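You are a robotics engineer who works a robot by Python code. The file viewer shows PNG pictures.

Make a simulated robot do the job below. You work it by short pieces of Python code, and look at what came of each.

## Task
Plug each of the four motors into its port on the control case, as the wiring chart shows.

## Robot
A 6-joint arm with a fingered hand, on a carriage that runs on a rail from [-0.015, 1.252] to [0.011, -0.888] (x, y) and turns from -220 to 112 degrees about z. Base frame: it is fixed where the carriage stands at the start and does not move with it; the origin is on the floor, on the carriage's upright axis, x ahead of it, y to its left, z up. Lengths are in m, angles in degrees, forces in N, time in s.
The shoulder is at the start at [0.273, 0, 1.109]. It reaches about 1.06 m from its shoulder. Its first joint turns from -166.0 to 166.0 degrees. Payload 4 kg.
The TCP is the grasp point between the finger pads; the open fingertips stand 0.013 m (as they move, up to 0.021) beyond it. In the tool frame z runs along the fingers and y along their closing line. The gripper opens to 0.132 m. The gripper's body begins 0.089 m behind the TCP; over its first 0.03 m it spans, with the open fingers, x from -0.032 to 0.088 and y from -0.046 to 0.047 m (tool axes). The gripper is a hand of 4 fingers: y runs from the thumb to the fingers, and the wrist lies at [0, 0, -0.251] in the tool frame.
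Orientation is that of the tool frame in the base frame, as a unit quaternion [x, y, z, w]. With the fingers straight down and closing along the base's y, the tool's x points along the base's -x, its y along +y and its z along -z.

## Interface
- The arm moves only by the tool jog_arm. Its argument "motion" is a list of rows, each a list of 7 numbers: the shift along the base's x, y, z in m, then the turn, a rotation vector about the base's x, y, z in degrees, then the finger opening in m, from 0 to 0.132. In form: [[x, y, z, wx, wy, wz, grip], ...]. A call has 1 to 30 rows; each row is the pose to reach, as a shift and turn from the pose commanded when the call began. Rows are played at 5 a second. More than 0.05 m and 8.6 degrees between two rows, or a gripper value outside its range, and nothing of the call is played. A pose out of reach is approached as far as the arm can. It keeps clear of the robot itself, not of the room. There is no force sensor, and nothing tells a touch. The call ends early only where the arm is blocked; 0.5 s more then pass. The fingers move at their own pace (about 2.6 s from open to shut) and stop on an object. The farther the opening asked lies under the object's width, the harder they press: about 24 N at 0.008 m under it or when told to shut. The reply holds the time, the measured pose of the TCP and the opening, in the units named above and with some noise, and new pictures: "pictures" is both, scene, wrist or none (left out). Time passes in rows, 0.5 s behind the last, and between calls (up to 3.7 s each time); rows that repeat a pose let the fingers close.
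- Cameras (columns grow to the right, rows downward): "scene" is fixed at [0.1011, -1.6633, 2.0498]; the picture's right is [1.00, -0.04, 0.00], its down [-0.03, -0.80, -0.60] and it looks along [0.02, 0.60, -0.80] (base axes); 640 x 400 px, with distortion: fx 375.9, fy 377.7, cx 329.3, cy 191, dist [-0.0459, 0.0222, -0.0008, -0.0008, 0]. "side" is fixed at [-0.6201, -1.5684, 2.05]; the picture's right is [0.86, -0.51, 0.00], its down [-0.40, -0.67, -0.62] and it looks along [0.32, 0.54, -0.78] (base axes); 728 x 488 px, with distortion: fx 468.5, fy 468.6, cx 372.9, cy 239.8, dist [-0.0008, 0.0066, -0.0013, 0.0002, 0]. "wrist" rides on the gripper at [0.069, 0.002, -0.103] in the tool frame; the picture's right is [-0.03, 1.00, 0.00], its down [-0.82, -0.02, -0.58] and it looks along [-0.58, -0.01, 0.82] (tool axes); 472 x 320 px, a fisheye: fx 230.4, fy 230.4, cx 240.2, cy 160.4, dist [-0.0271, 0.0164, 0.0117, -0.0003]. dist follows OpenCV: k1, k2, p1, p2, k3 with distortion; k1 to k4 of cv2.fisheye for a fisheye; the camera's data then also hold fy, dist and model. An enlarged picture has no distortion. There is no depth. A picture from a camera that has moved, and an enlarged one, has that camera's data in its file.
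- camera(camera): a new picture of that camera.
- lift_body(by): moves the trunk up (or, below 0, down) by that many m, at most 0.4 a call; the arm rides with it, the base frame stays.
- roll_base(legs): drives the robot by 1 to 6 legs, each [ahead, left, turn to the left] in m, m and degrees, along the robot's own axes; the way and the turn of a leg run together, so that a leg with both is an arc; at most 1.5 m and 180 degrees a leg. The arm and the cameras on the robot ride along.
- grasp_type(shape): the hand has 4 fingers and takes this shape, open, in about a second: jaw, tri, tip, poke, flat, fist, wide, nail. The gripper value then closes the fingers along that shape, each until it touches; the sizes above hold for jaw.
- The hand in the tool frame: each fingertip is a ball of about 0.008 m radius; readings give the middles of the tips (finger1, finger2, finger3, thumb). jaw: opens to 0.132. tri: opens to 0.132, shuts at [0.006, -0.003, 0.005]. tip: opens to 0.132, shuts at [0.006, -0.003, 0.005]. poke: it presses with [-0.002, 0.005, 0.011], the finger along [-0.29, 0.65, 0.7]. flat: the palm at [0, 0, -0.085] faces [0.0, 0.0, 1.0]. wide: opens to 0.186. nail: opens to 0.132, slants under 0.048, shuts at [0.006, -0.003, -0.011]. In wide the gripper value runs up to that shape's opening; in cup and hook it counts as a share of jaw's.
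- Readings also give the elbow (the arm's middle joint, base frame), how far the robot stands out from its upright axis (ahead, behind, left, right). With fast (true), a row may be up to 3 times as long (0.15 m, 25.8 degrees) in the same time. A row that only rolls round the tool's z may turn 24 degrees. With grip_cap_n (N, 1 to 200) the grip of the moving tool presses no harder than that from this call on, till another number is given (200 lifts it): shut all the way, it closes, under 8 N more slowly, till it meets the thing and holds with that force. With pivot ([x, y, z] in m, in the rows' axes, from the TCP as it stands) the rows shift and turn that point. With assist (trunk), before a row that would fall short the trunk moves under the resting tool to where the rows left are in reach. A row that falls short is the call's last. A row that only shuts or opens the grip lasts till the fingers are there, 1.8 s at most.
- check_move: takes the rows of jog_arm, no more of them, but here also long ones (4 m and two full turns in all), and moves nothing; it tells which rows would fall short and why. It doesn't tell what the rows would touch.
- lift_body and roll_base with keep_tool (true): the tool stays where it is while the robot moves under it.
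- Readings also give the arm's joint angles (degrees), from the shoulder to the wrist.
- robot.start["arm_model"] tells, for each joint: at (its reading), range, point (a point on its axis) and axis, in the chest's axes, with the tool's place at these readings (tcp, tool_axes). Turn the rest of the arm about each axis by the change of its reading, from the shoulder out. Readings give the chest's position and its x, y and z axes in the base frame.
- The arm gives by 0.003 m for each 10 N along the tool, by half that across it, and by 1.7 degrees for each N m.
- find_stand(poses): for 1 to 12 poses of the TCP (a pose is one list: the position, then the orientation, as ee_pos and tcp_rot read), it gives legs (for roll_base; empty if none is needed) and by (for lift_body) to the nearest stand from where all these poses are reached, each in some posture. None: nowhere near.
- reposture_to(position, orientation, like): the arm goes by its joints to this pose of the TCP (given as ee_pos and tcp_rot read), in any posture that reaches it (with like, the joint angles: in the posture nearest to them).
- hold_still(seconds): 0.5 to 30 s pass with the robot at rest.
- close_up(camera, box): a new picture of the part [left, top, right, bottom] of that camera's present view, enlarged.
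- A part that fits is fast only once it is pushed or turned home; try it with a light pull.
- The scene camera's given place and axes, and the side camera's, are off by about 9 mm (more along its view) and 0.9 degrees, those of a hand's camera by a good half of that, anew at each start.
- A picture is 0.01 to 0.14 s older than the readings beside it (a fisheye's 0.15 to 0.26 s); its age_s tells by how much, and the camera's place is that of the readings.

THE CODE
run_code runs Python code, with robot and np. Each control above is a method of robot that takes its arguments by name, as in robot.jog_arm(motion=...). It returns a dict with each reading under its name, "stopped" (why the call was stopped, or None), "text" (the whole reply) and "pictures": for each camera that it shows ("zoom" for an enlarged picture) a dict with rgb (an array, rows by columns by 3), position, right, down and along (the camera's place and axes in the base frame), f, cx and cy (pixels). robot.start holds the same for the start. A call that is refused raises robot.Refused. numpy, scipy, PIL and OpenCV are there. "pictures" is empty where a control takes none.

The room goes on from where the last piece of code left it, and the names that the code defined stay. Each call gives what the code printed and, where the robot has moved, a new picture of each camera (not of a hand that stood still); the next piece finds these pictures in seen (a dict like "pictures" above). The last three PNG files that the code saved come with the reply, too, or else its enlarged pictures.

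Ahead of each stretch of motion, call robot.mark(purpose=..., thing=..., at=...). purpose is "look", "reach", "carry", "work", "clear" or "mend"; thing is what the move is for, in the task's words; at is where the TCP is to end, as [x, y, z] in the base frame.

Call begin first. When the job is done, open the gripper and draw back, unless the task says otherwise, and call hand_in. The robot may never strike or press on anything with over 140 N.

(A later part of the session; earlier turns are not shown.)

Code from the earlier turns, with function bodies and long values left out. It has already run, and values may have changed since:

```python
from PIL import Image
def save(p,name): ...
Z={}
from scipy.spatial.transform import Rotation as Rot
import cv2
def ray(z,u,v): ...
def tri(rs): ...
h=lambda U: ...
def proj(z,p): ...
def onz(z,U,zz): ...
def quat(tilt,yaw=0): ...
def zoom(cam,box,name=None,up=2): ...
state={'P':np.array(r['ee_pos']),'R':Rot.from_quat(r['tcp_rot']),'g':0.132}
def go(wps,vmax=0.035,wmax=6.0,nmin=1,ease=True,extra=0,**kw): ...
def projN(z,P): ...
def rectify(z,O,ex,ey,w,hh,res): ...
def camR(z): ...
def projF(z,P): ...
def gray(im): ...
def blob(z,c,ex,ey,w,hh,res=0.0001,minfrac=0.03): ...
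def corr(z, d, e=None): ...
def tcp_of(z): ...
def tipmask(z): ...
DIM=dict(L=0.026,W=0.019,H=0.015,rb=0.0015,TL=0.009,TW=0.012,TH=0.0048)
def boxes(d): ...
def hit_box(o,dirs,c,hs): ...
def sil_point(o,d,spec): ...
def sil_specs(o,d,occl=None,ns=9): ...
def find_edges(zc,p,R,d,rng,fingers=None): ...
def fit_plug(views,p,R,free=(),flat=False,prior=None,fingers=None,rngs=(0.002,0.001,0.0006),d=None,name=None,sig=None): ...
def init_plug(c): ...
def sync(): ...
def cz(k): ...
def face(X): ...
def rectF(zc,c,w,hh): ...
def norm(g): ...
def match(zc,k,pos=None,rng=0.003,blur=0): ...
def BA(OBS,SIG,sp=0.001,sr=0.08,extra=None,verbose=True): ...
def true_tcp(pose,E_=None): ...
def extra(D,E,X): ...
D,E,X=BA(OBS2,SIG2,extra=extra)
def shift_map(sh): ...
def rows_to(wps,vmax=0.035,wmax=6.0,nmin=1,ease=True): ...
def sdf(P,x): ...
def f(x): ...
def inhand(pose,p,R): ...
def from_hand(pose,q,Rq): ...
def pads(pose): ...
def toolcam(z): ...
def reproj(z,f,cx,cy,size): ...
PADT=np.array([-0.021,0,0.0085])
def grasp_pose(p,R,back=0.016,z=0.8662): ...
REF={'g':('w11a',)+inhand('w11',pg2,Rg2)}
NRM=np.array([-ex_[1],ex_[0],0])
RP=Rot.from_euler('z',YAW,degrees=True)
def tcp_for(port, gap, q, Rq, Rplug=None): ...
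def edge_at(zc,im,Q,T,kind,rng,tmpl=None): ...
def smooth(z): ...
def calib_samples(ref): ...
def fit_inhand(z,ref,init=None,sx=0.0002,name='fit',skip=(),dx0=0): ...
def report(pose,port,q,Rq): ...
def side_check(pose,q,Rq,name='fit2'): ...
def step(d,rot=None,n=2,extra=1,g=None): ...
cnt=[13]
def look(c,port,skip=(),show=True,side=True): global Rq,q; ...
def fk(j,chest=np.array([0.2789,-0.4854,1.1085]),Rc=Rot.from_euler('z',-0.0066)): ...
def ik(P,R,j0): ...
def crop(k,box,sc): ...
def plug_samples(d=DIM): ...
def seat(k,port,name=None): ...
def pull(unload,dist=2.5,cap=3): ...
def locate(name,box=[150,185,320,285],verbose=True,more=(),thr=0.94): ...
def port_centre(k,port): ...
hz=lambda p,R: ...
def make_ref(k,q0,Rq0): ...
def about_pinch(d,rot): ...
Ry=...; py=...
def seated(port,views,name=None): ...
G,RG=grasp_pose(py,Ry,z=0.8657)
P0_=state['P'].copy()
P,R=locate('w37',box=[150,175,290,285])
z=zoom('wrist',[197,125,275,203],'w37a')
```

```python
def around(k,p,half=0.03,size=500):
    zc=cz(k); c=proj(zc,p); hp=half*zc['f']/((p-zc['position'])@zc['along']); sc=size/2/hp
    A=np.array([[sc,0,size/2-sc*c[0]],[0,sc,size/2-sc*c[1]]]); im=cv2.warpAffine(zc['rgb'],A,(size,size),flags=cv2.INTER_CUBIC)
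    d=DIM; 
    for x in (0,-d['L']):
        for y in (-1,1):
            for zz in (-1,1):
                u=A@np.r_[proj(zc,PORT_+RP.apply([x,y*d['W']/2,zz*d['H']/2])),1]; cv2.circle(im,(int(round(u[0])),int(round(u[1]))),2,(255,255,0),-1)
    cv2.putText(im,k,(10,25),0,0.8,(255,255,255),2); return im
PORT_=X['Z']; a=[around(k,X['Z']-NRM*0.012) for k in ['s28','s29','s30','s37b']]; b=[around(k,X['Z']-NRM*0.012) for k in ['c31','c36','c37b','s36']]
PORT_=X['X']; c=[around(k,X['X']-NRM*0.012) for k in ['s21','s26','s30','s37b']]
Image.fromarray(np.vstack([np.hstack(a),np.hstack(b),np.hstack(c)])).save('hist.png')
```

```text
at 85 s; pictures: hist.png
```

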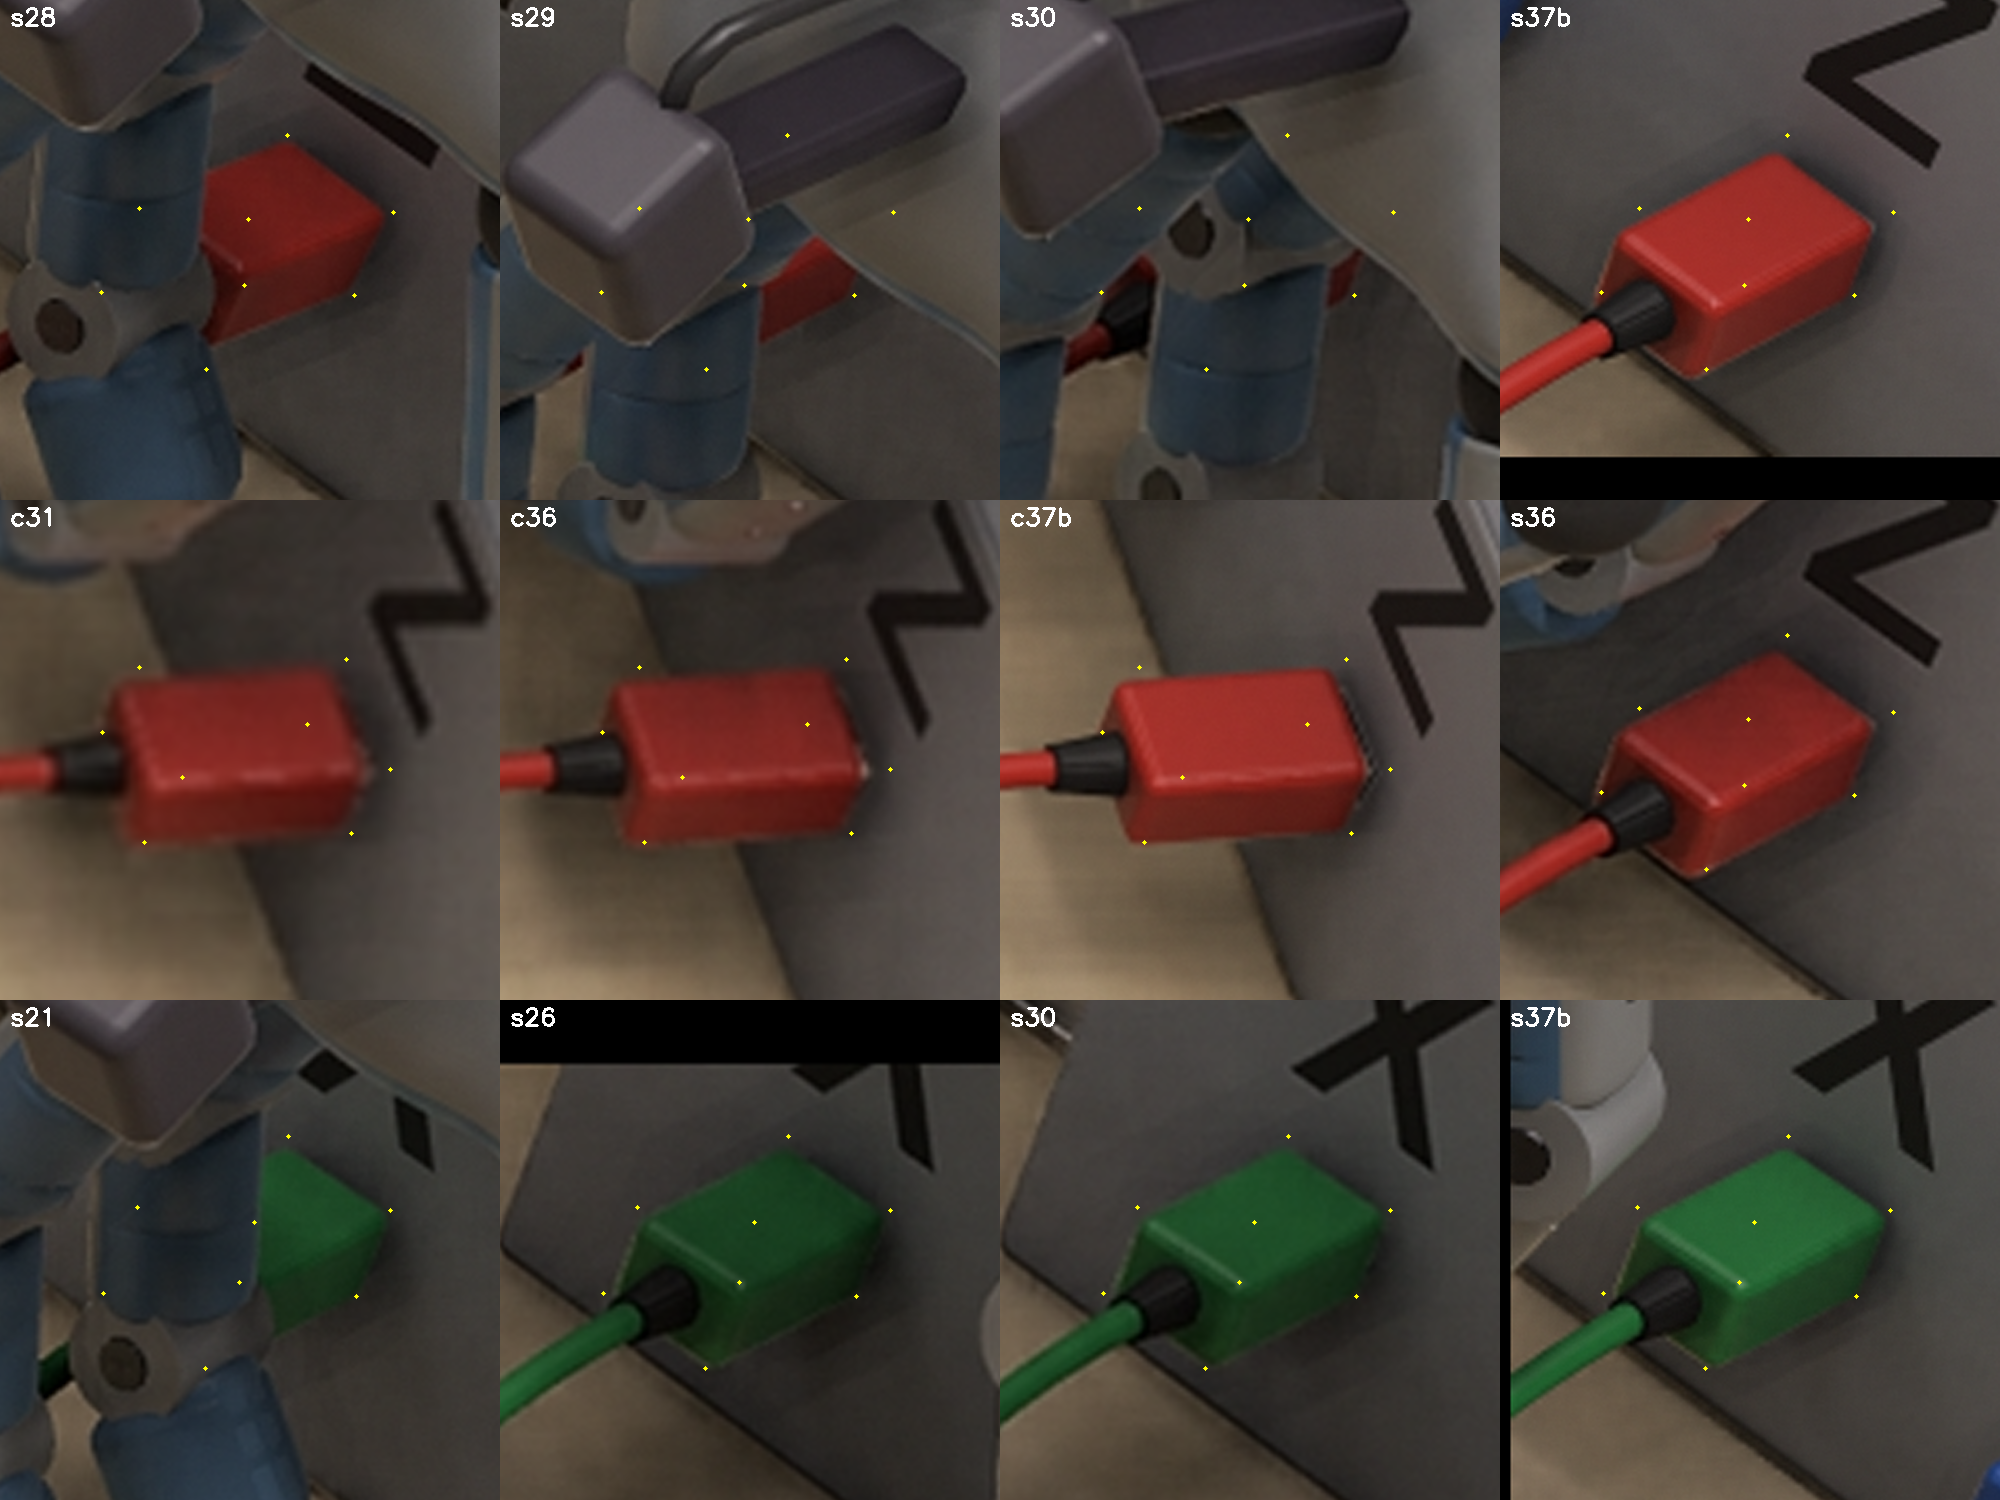

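```python
YH=(state['P'].copy(),state['R'],P.copy(),R)
pz=np.array([0.7868,-0.7999,0.8816]); Rz=Rot.from_euler('xyz',[0,-5.8,-1.5],degrees=True)
RM=quat(2.5,0); pin=pz+Rz.apply([-0.016,0,0.003]); M=pin-RM.apply(PADT+[0,0.0004,0]); print(M)
robot.mark(purpose='mend',thing='plug of the BASE motor in port Z',at=M.tolist())
r=go([(state['P']+[0.001,-0.004,0.022],quat(0,15.5),0.023),(np.array([0.708,-0.69,0.922]),quat(0.5,10),0.025),(np.array([0.733,-0.775,0.925]),quat(2,2),0.027),(M+[-0.003,0,0.020],RM,0.027)],vmax=0.025,wmax=4,extra=2)
P,R=locate('w38',box=[185,175,290,275])
z=zoom('wrist',[196,110,276,195],'w38a'); z['pose']='w38'
pz2,Rz2,_=fit_plug([cz('w38a'),cz('s37b'),cz('c37b')],pz,Rz,rngs=(0.0015,0.0008),d=dict(DIM,TL=0.0))
```

```text
[ 0.74923352 -0.79987538  0.89054364]
rows 14 stopped None t 87.8 pos [0.7467, -0.8023, 0.9094] err mm [ 0.5 -2.4 -1.1] roterr [0.11 0.21 0.23] grip 0.0258
 tips [[0.0183, 0.0221, 0.0047], [-0.0182, 0.0213, 0.0059], [-0.0179, -0.0205, 0.0053], [0.0192, -0.0204, 0.0056]] chest [0.2789, -0.4854, 1.1085]
w38 feats ['Ztl', 'Ztr', 'Zbl', 'Zbr'] rms 0.63 E [ 1.85  0.4  -0.09] [-0.01 -0.01 -0.02] sd [0.55 0.27 0.45] 
  tcp [ 0.7466 -0.8011  0.9096] minus commanded [ 0.38 -1.19 -0.9 ] [0.05 0.21 0.12]
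fit p [ 0.7872 -0.7995  0.8811] rpy [ 0.29 -5.84 -1.64] n [47, 41, 40] rms 1.31 sd mm [0.07 0.06 0.11] deg [0.44 0.49 0.18] {}
at 88 s; pictures: scene, wrist, side, w38a.png
```

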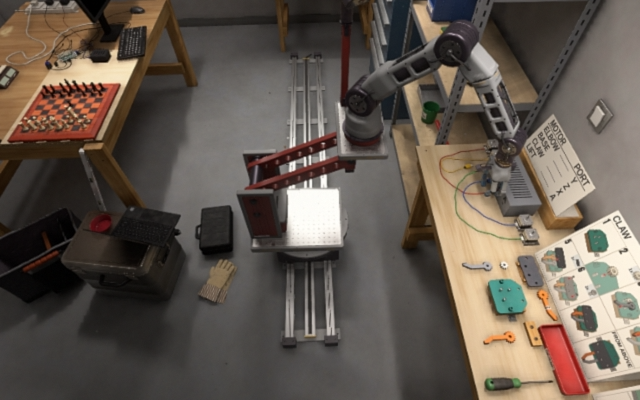

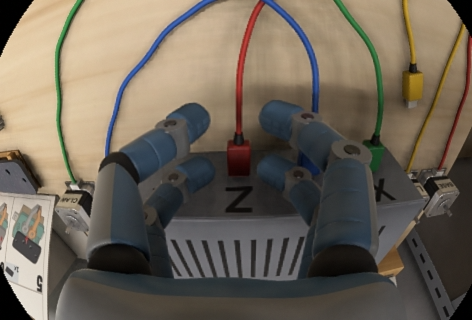

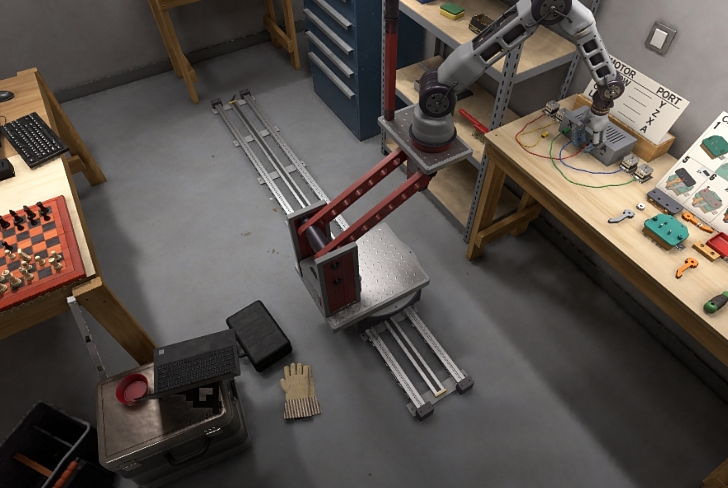

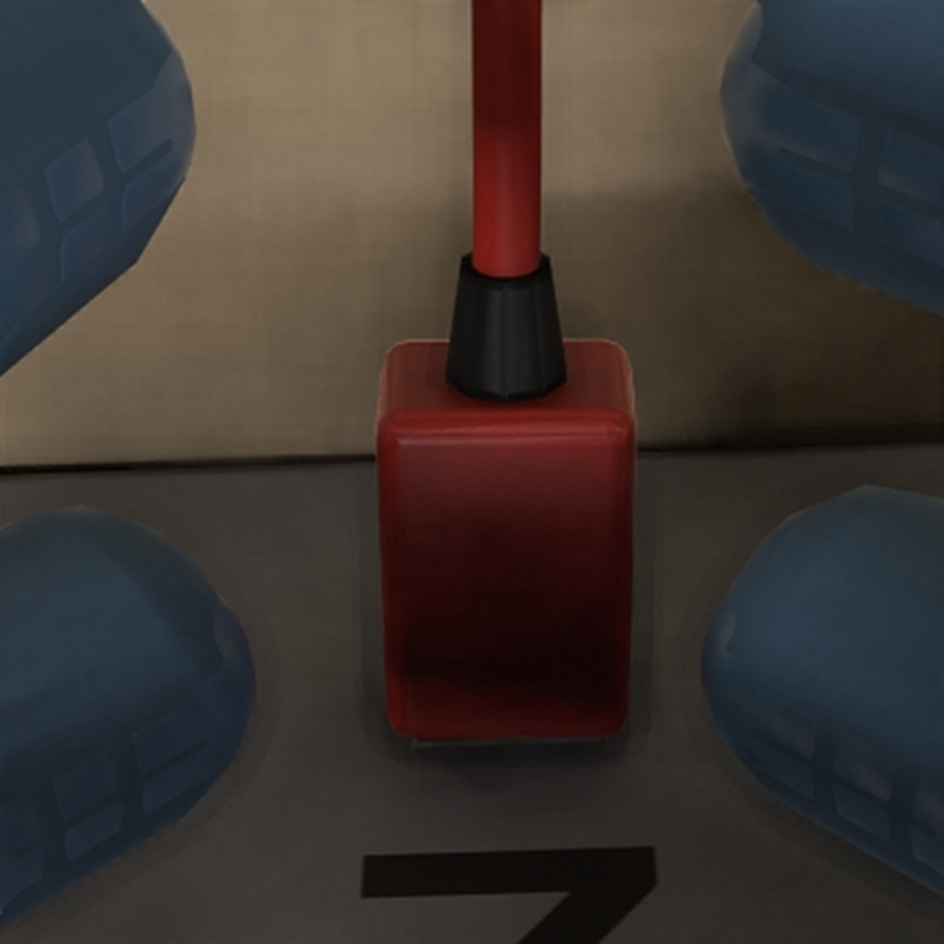

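```python
state['P'],state['R']=P,R
pin=pz2+Rz2.apply([-0.0165,0,0.0025]); M=pin-RM.apply(PADT+[0,0.0004,0]); print(M)
r=go([(M+[-0.001,0,0.008],RM,0.025),(M,RM,0.0225)],vmax=0.008,extra=2)
P,R=locate('w39',box=[185,175,290,275])
z=zoom('wrist',[196,135,276,215],'w39a'); z['pose']='w39'
print(inhand('w39',pz2,Rz2)[0],(quat(0)*inhand('w39',pz2,Rz2)[1]).as_euler('xyz',degrees=True))
b=seat('w39a','Z')
```

```text
[ 0.74919748 -0.79940904  0.8895097 ]
rows 6 stopped None t 89.1 pos [0.7485, -0.7996, 0.889] err mm [-0.7 -0.2 -0.5] roterr [ 0.11 -0.25  0.23] grip 0.0226
 tips [[0.0174, 0.0194, 0.0042], [-0.0181, 0.0202, 0.0054], [-0.0181, -0.0197, 0.0048], [0.0185, -0.0206, 0.0061]] chest [0.2789, -0.4854, 1.1085]
w39 feats ['Ztl', 'Ztr', 'Zbl', 'Zbr'] rms 0.68 E [ 1.8   0.57 -0.25] [ 0.01  0.   -0.01] sd [0.48 0.24 0.34] 
  tcp [ 0.7499 -0.7994  0.8896] minus commanded [0.68 0.02 0.06] [ 0.03 -0.32  0.14]
[-0.03687019 -0.00017706  0.0102678 ] [ 0.16814584 -3.02842551 -1.76779414]
w39a body edge seen at 3.37 mm, letter foot at 14.38 mm, between 11.00
at 89 s; pictures: scene, wrist, side, w39a.png
```

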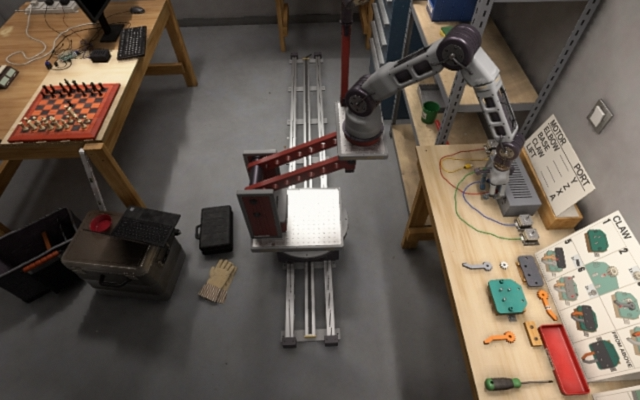

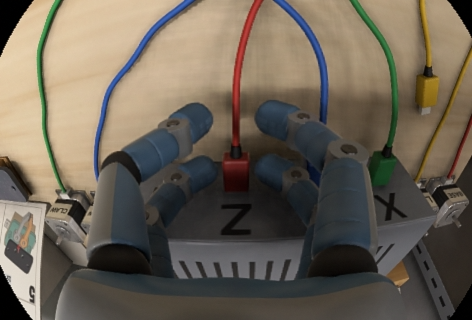

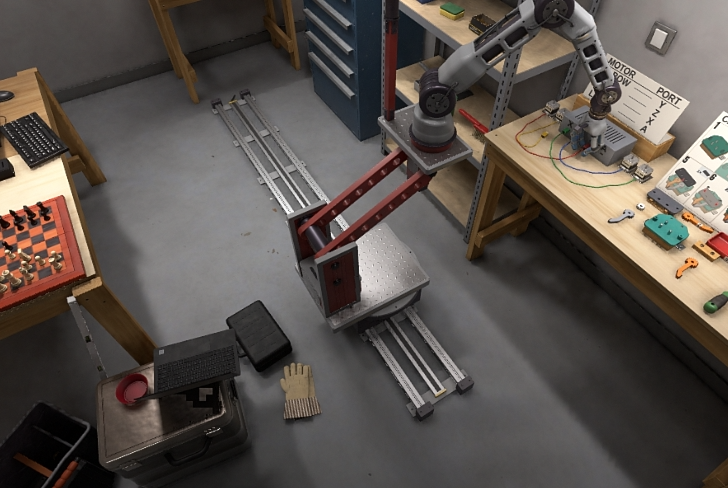

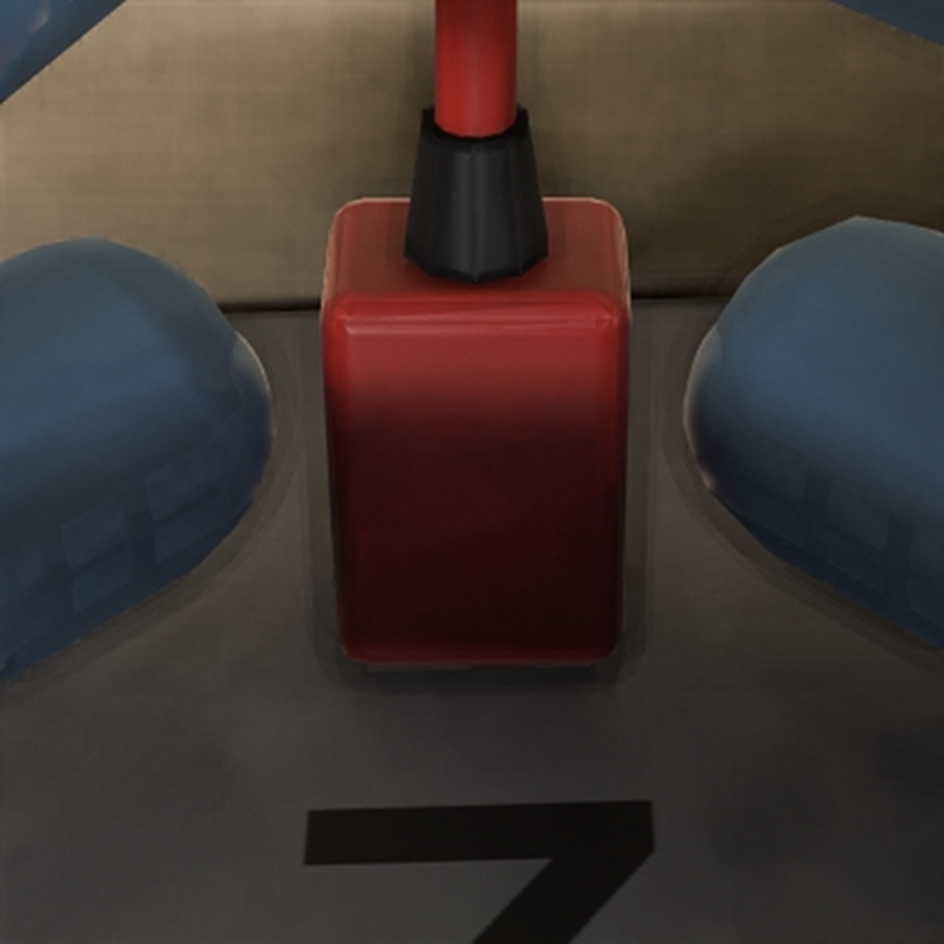

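```python
state['P'],state['R']=P,R
r=go([(state['P']+[0,-0.0002,0.0008],state['R'],0.008)],nmin=1,extra=2)
P2,R2=about_pinch([1.0,-0.4,2.2],[0,4.0,0.8])
r=go([(P2,R2,0.008),(P2+NRM*0.005,R2,0.008)],nmin=6,extra=2)
cnt[0]=39
q=np.array([-0.0365,0.0002,0.0112]); Rq=quat(0).inv()*Rot.from_euler('xyz',[0,-1.5,-0.5],degrees=True)
look('r','Z',skip=('tipf','tips','front'),side=False)
b=seat('w%da'%cnt[0],'Z'); Image.fromarray(b).resize((640,720),Image.BICUBIC).save('cmp.png')
```

```text
rows 3 stopped None t 90.6 pos [0.748, -0.7995, 0.8899] err mm [-1.9  0.1 -0.5] roterr [-0.03 -0.16 -0.03] grip 0.008
 tips [[0.0187, 0.0126, 0.0055], [-0.0182, 0.014, 0.0067], [-0.0179, -0.0145, 0.0062], [0.0186, -0.012, 0.0046]] chest [0.2788, -0.4854, 1.1085]
rows 8 stopped None t 92.7 pos [0.7526, -0.8016, 0.8927] err mm [-3.9 -1.4 -1.3] roterr [-0.02  0.19 -0.25] grip 0.0086
 tips [[0.0187, 0.0126, 0.0055], [-0.0182, 0.014, 0.0067], [-0.0184, -0.0127, 0.0048], [0.0186, -0.012, 0.0046]] chest [0.2787, -0.4854, 1.1085]
w40 feats ['Ztl', 'Ztr', 'Zbl', 'Zbr'] rms 1.08 E [2.03 1.47 0.36] [ 0.01 -0.02  0.  ] sd [0.51 0.24 0.41] 
  tcp [ 0.7537 -0.7997  0.8938] minus commanded [-2.72  0.48 -0.25] [-0.03  0.31 -0.32]
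inhand q [-31.35   0.45   8.59] rpy [-4.59  7.79 -1.7 ] pinch shift [ 5.74 -0.83 -5.27] sd [0.53 0.47 2.89] [7.37 3.99 1.16] {'necks': (12, 0.95), 'rearb': (3, 0.35), 'neckb': (6, 1.82)}
tip vs port (ahead,left,up) mm [5.69 0.36 1.11] plug rpy vs port [-4.63  9.28 -1.79]
w40a body edge seen at 5.00 mm, letter foot at 14.38 mm, between 9.38
at 93 s; pictures: scene, wrist, side, w40a.png, cmp.png
```

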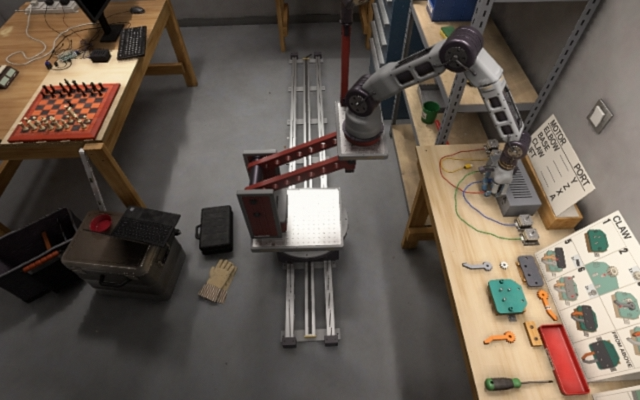

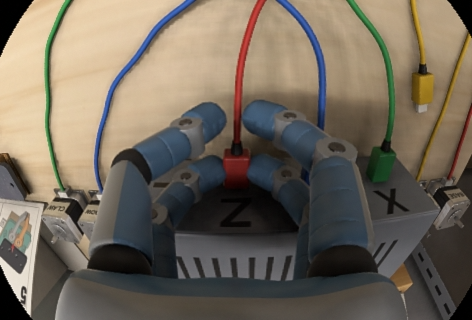

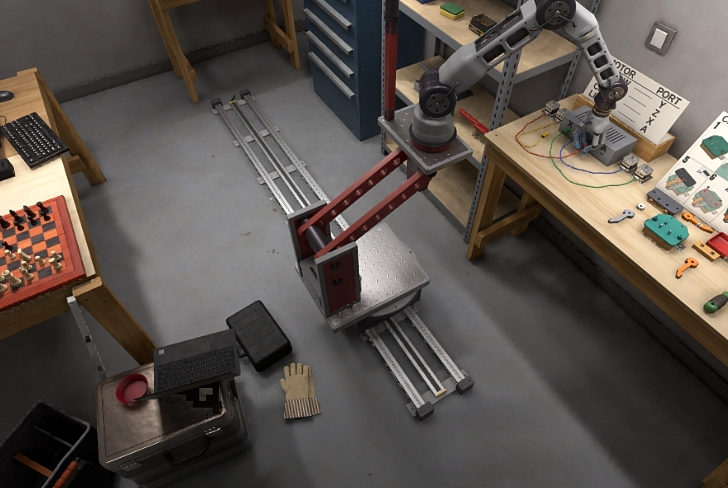

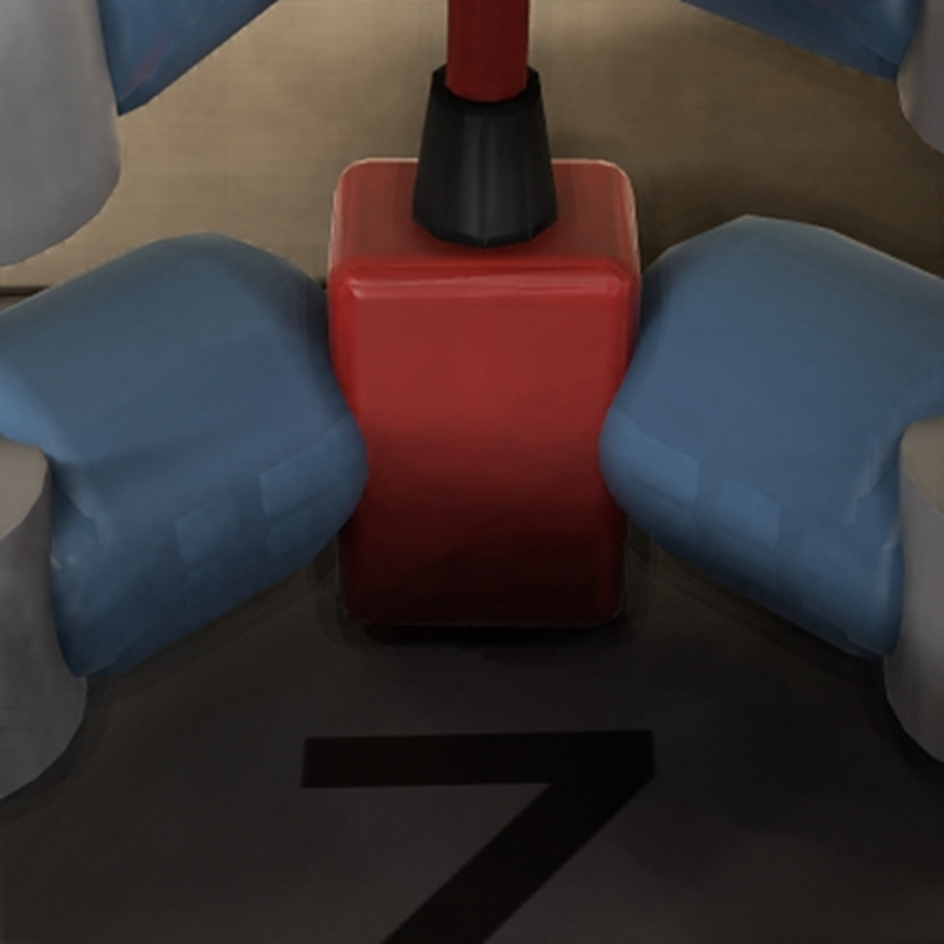

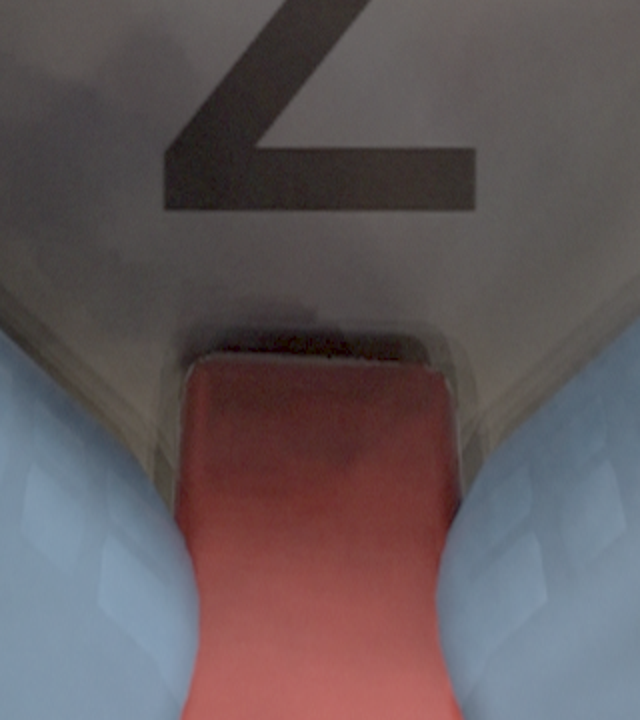

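```python
q,Rq=fit_inhand(Z['w40a'],REF['r'],init=(np.array([-0.0342,0.0002,0.0112]),quat(0).inv()*Rot.from_euler('xyz',[0,-2,-2],degrees=True)),skip=('tipf','tips','front'),name=None,sx=0.002,dx0=0.003)
report('w40','Z',q,Rq)
r=step([1.8,-0.7,0.2],n=2,extra=2)
cnt[0]=41; locate('w41',box=[185,175,290,275])
z=zoom('wrist',[196,135,276,215]); z['pose']='w41'; Z['w41a']=z
q,Rq=fit_inhand(z,REF['r'],init=(q,Rq),skip=('tipf','tips','front'),name=None,sx=0.002,dx0=0.003)
report('w41','Z',q,Rq)
b=seat('w41a','Z'); Image.fromarray(b).resize((640,720),Image.BICUBIC).save('cmp.png')
```

```text
inhand q [-34.67  -0.11  11.64] rpy [ 0.22 -1.19 -2.57] pinch shift [ 3.06 -1.39  0.35] sd [0.23 0.18 0.4 ] [0.81 0.27 0.37] {'rearb': (6, 0.06), 'necks': (12, 0.11), 'neckb': (8, 0.21)}
tip vs port (ahead,left,up) mm [ 9.04 -0.35 -0.62] plug rpy vs port [ 0.15  0.3  -2.65]
rows 4 stopped None t 93.8 pos [0.753, -0.8031, 0.894] err mm [-5.3 -2.2 -0.2] roterr [-0.02  0.54 -0.14] grip 0.0078
 tips [[0.0187, 0.0126, 0.0055], [-0.0179, 0.0133, 0.0058], [-0.0181, -0.0126, 0.0061], [0.0186, -0.012, 0.0046]] chest [0.2787, -0.4853, 1.1085]
w41 feats ['Ztl', 'Ztr', 'Zbr'] rms 0.39 E [0.97 1.11 0.16] [-0.02 -0.02  0.01] sd [0.5  0.24 0.44] 
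  tcp [ 0.7539 -0.8003  0.8951] minus commanded [-4.38  0.58  0.87] [ 0.02  0.47 -0.25]
inhand q [-34.08   0.36  12.11] rpy [-0.34  0.65 -1.  ] pinch shift [ 3.56 -1.34  0.28] sd [0.22 0.18 0.39] [0.77 0.27 0.35] {'rearb': (6, 0.07), 'necks': (12, 0.11), 'neckb': (8, 0.13)}
tip vs port (ahead,left,up) mm [ 8.55 -0.15 -0.16] plug rpy vs port [-0.32  2.3  -1.01]
w41a body edge seen at 5.13 mm, letter foot at 14.25 mm, between 9.12
at 94 s; pictures: scene, wrist, side, cmp.png
```

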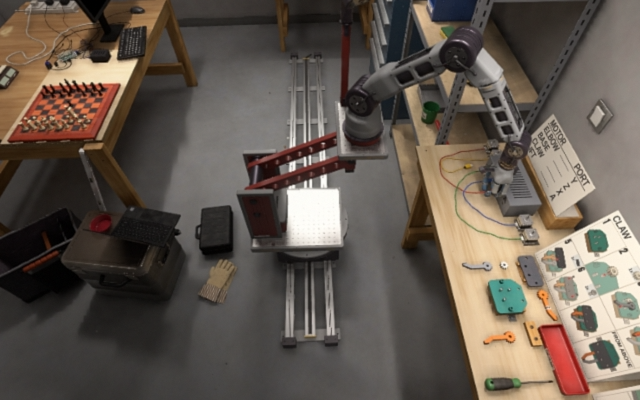

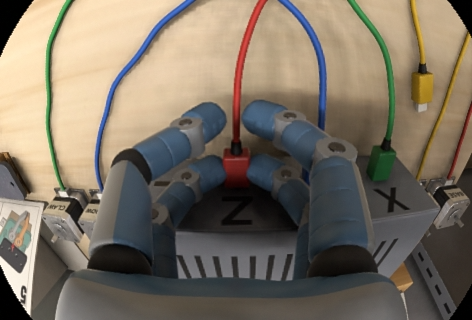

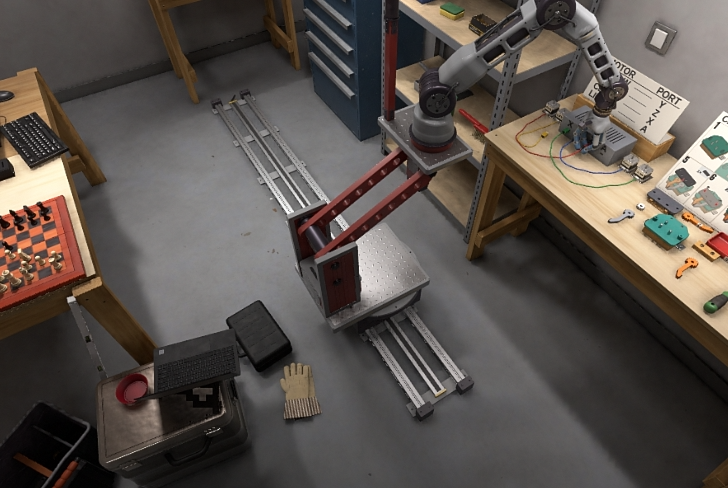

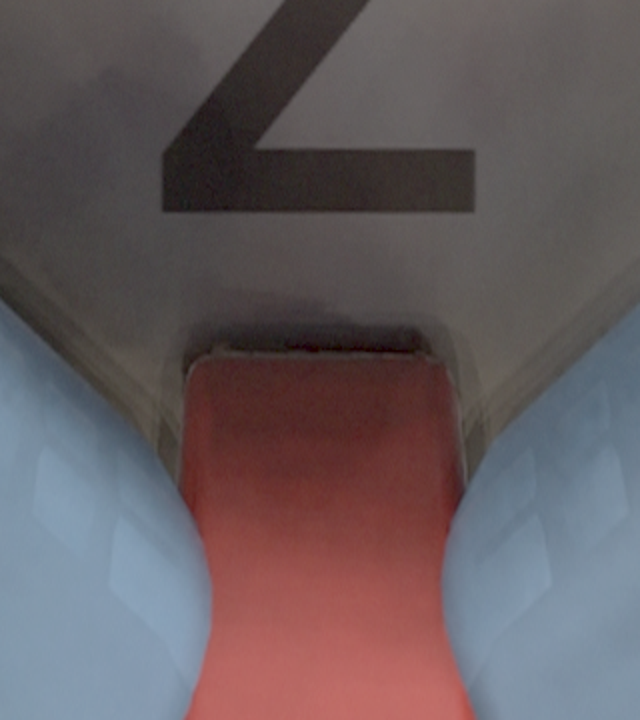

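```python
r=pull(4.0,3.0)
cnt[0]=42; locate('w42',box=[185,175,290,275])
z=zoom('wrist',[196,135,276,215]); z['pose']='w42'; Z['w42a']=z
q,Rq=fit_inhand(z,REF['r'],init=(q,Rq),skip=('tipf','tips','front'),name=None,sx=0.002,dx0=0.003)
report('w42','Z',q,Rq)
b=seat('w42a','Z'); Image.fromarray(b).resize((640,720),Image.BICUBIC).save('cmp.png')
```

```text
rows 5 stopped None t 95.3 pos [0.7502, -0.8005, 0.8936] err mm [-1.1  0.5 -0.6] roterr [-0.13  0.08 -0.25] grip 0.0078
 tips [[0.0187, 0.0126, 0.0055], [-0.0179, 0.0133, 0.0058], [-0.0181, -0.0126, 0.0061], [0.0186, -0.012, 0.0046]] chest [0.2791, -0.4853, 1.1084]
w42 feats ['Ztr', 'Zbl'] rms 1.04 E [3.19 1.59 0.08] [-0.04 -0.    0.02] sd [0.69 0.28 0.56] 
  tcp [ 0.753  -0.8002  0.8936] minus commanded [ 1.74  0.79 -0.68] [-0.17 -0.08 -0.24]
inhand q [-35.93   0.06  11.8 ] rpy [ 0.69 -0.6  -1.48] pinch shift [ 1.79 -1.57  0.34] sd [0.23 0.19 0.41] [0.81 0.27 0.39] {'rearb': (6, 0.07), 'necks': (12, 0.13), 'neckb': (8, 0.12)}
tip vs port (ahead,left,up) mm [ 9.65 -0.43 -0.84] plug rpy vs port [ 0.5   0.5  -1.48]
w42a body edge seen at 5.25 mm, letter foot at 14.50 mm, between 9.25
at 95 s; pictures: scene, wrist, side, cmp.png
```

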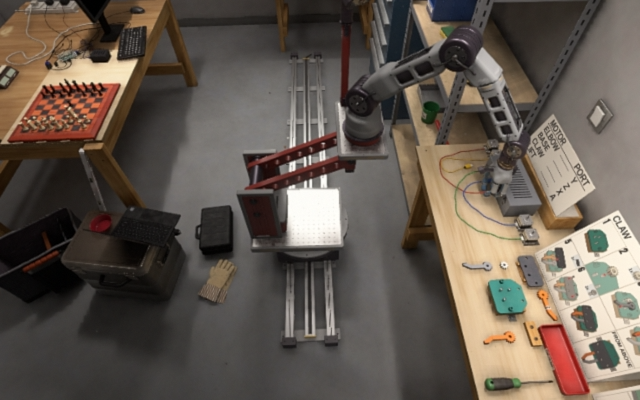

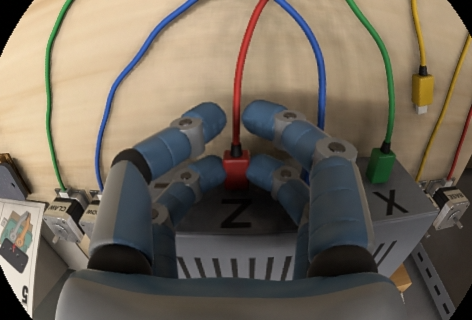

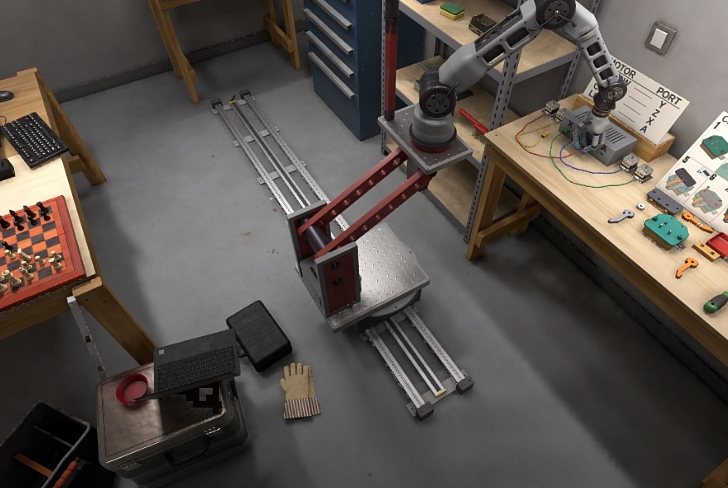

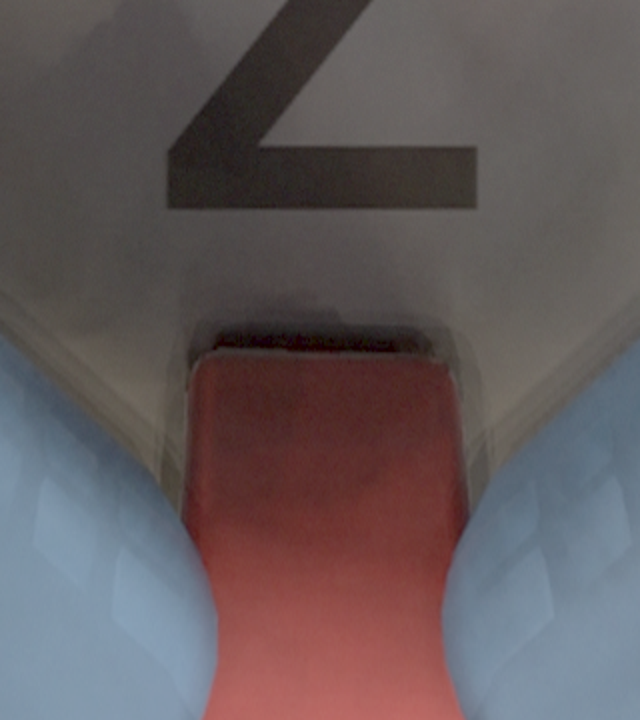

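```python
robot.mark(purpose='clear',thing='plug of the BASE motor',at=(state['P']+[-0.008,0,0.022]).tolist())
r=go([(state['P']+NRM*0.001,state['R'],0.026)],nmin=1,extra=2,grip_cap_n=200)
z=zoom('wrist',[186,125,286,225],'w43a')
```

```text
rows 3 stopped None t 96.8 pos [0.7485, -0.8006, 0.8932] err mm [-3.8  0.4 -1. ] roterr [-0.02  0.19 -0.37] grip 0.0254
 tips [[0.0185, 0.0204, 0.0057], [-0.0183, 0.0181, 0.004], [-0.0182, -0.0191, 0.006], [0.0194, -0.0211, 0.005]] chest [0.2789, -0.4854, 1.1085]
at 97 s; pictures: scene, wrist, side, w43a.png
```

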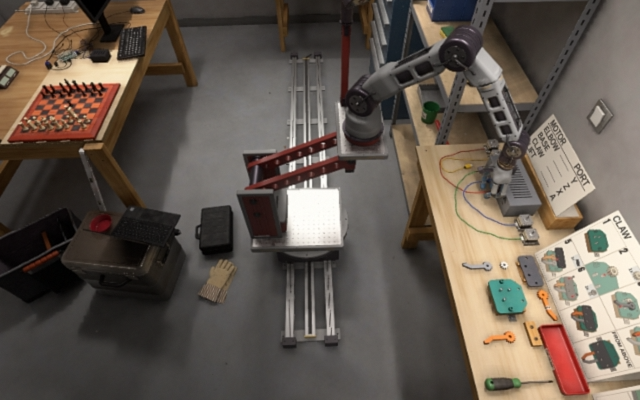

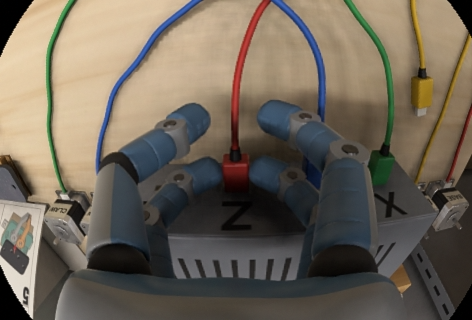

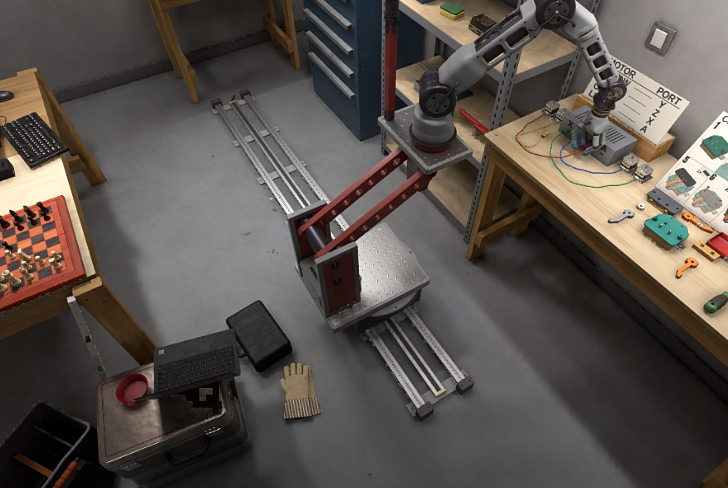

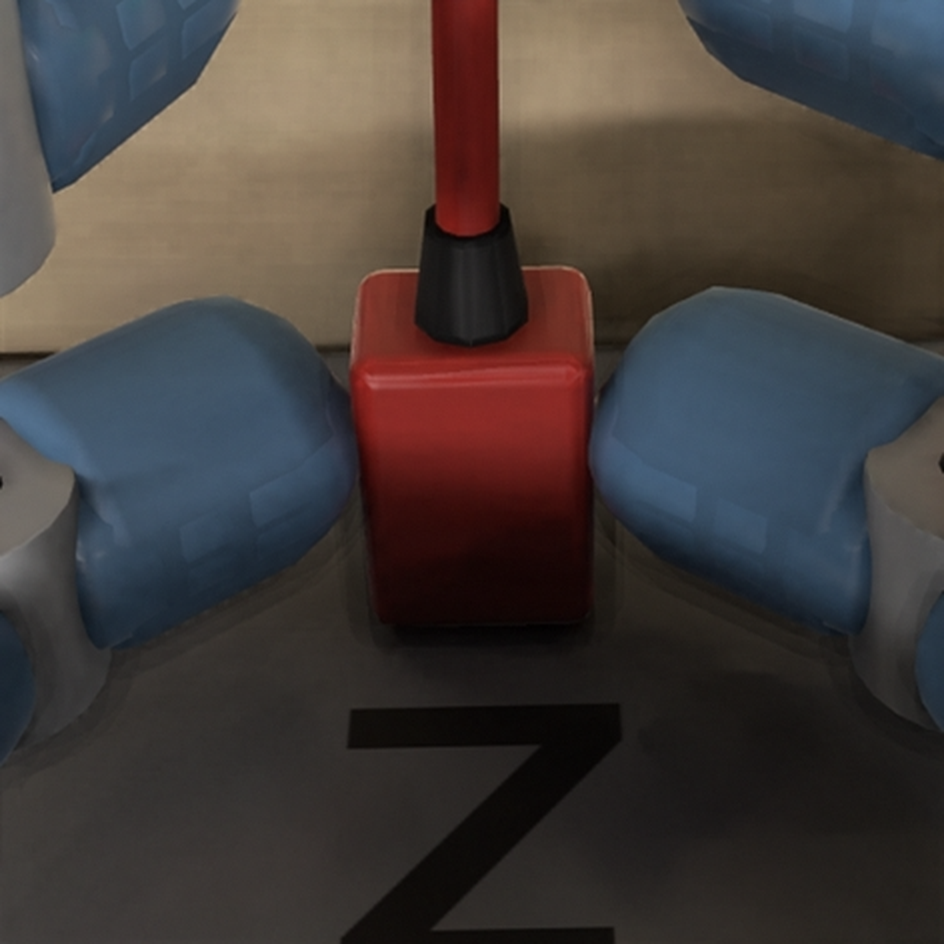

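```python
G,RG=grasp_pose(py,Ry,z=0.8657)
robot.mark(purpose='reach',thing='plug of the LIFT motor',at=G.tolist())
P0_=state['P'].copy()
r=go([(P0_+[-0.002,0,0.012],state['R'],0.026),(P0_+[-0.012,0.010,0.028],quat(-1,2),0.026),(np.array([0.712,-0.700,0.924]),quat(0,9),0.025),(G+[0.001,-0.006,0.040],quat(0,15.5),0.023),(G+[0,0,0.019],RG,0.0225)],vmax=0.022,wmax=4,extra=2)
P,R=locate('w44',box=[150,175,290,285])
z=zoom('wrist',[197,125,275,203]); z['pose']='w44'; Z['w44a']=z
py2,Ry2,_=fit_plug([cz('w44a')],py,Ry,flat=True,rngs=(0.003,0.0015,0.0005),prior=hz)
zoom('side',[560,122,604,153],'s44b'); zoom('scene',[478,166,516,200],'c44b')
for port in 'XYZ': seated(port,['s44b','c44b'],name=None)
```

```text
rows 16 stopped None t 100.1 pos [0.6899, -0.6526, 0.8846] err mm [-2.7 -2.3 -0.1] roterr [-0.23 -0.03 -0.35] grip 0.0237
 tips [[0.018, 0.019, 0.0046], [-0.0181, 0.0199, 0.005], [-0.0188, -0.0196, 0.0047], [0.0188, -0.0207, 0.0048]] chest [0.2789, -0.4854, 1.1085]
w44 feats [] rms 0.0 E [0.8 0.8 0. ] [0. 0. 0.] sd [1. 1. 1.] 
  tcp [ 0.6905 -0.6514  0.8854] minus commanded [-2.19 -1.1   0.69] [-0.31  0.1  -0.29]
fit p [ 0.7279 -0.6402  0.8544] rpy [-0.05 -0.49 16.45] n [62] rms 2.55 sd mm [0.05 0.04 0.03] deg [0.15 0.36 0.14] {}
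fit p [ 0.7863 -0.69    0.8818] rpy [-0.92  0.17  2.44] n [42, 40] rms 0.56 sd mm [0.11 0.11 0.13] deg [0.59 0.39 0.3 ] {}
X body front vs port (ahead,left,up) mm [-0.4  -0.58  0.03]
fit p [ 0.7867 -0.745   0.882 ] rpy [-1.    1.98  2.27] n [42, 40] rms 0.49 sd mm [0.11 0.1  0.13] deg [0.58 0.39 0.28] {}
Y body front vs port (ahead,left,up) mm [-0.84 -0.31  0.16]
fit p [ 0.7878 -0.8     0.8821] rpy [-1.28  3.54 -0.24] n [42, 40] rms 0.57 sd mm [0.11 0.1  0.13] deg [0.59 0.4  0.29] {}
Z body front vs port (ahead,left,up) mm [-0.27 -0.42  0.25]
at 100 s; pictures: scene, wrist, side, s44b.png, c44b.png
```

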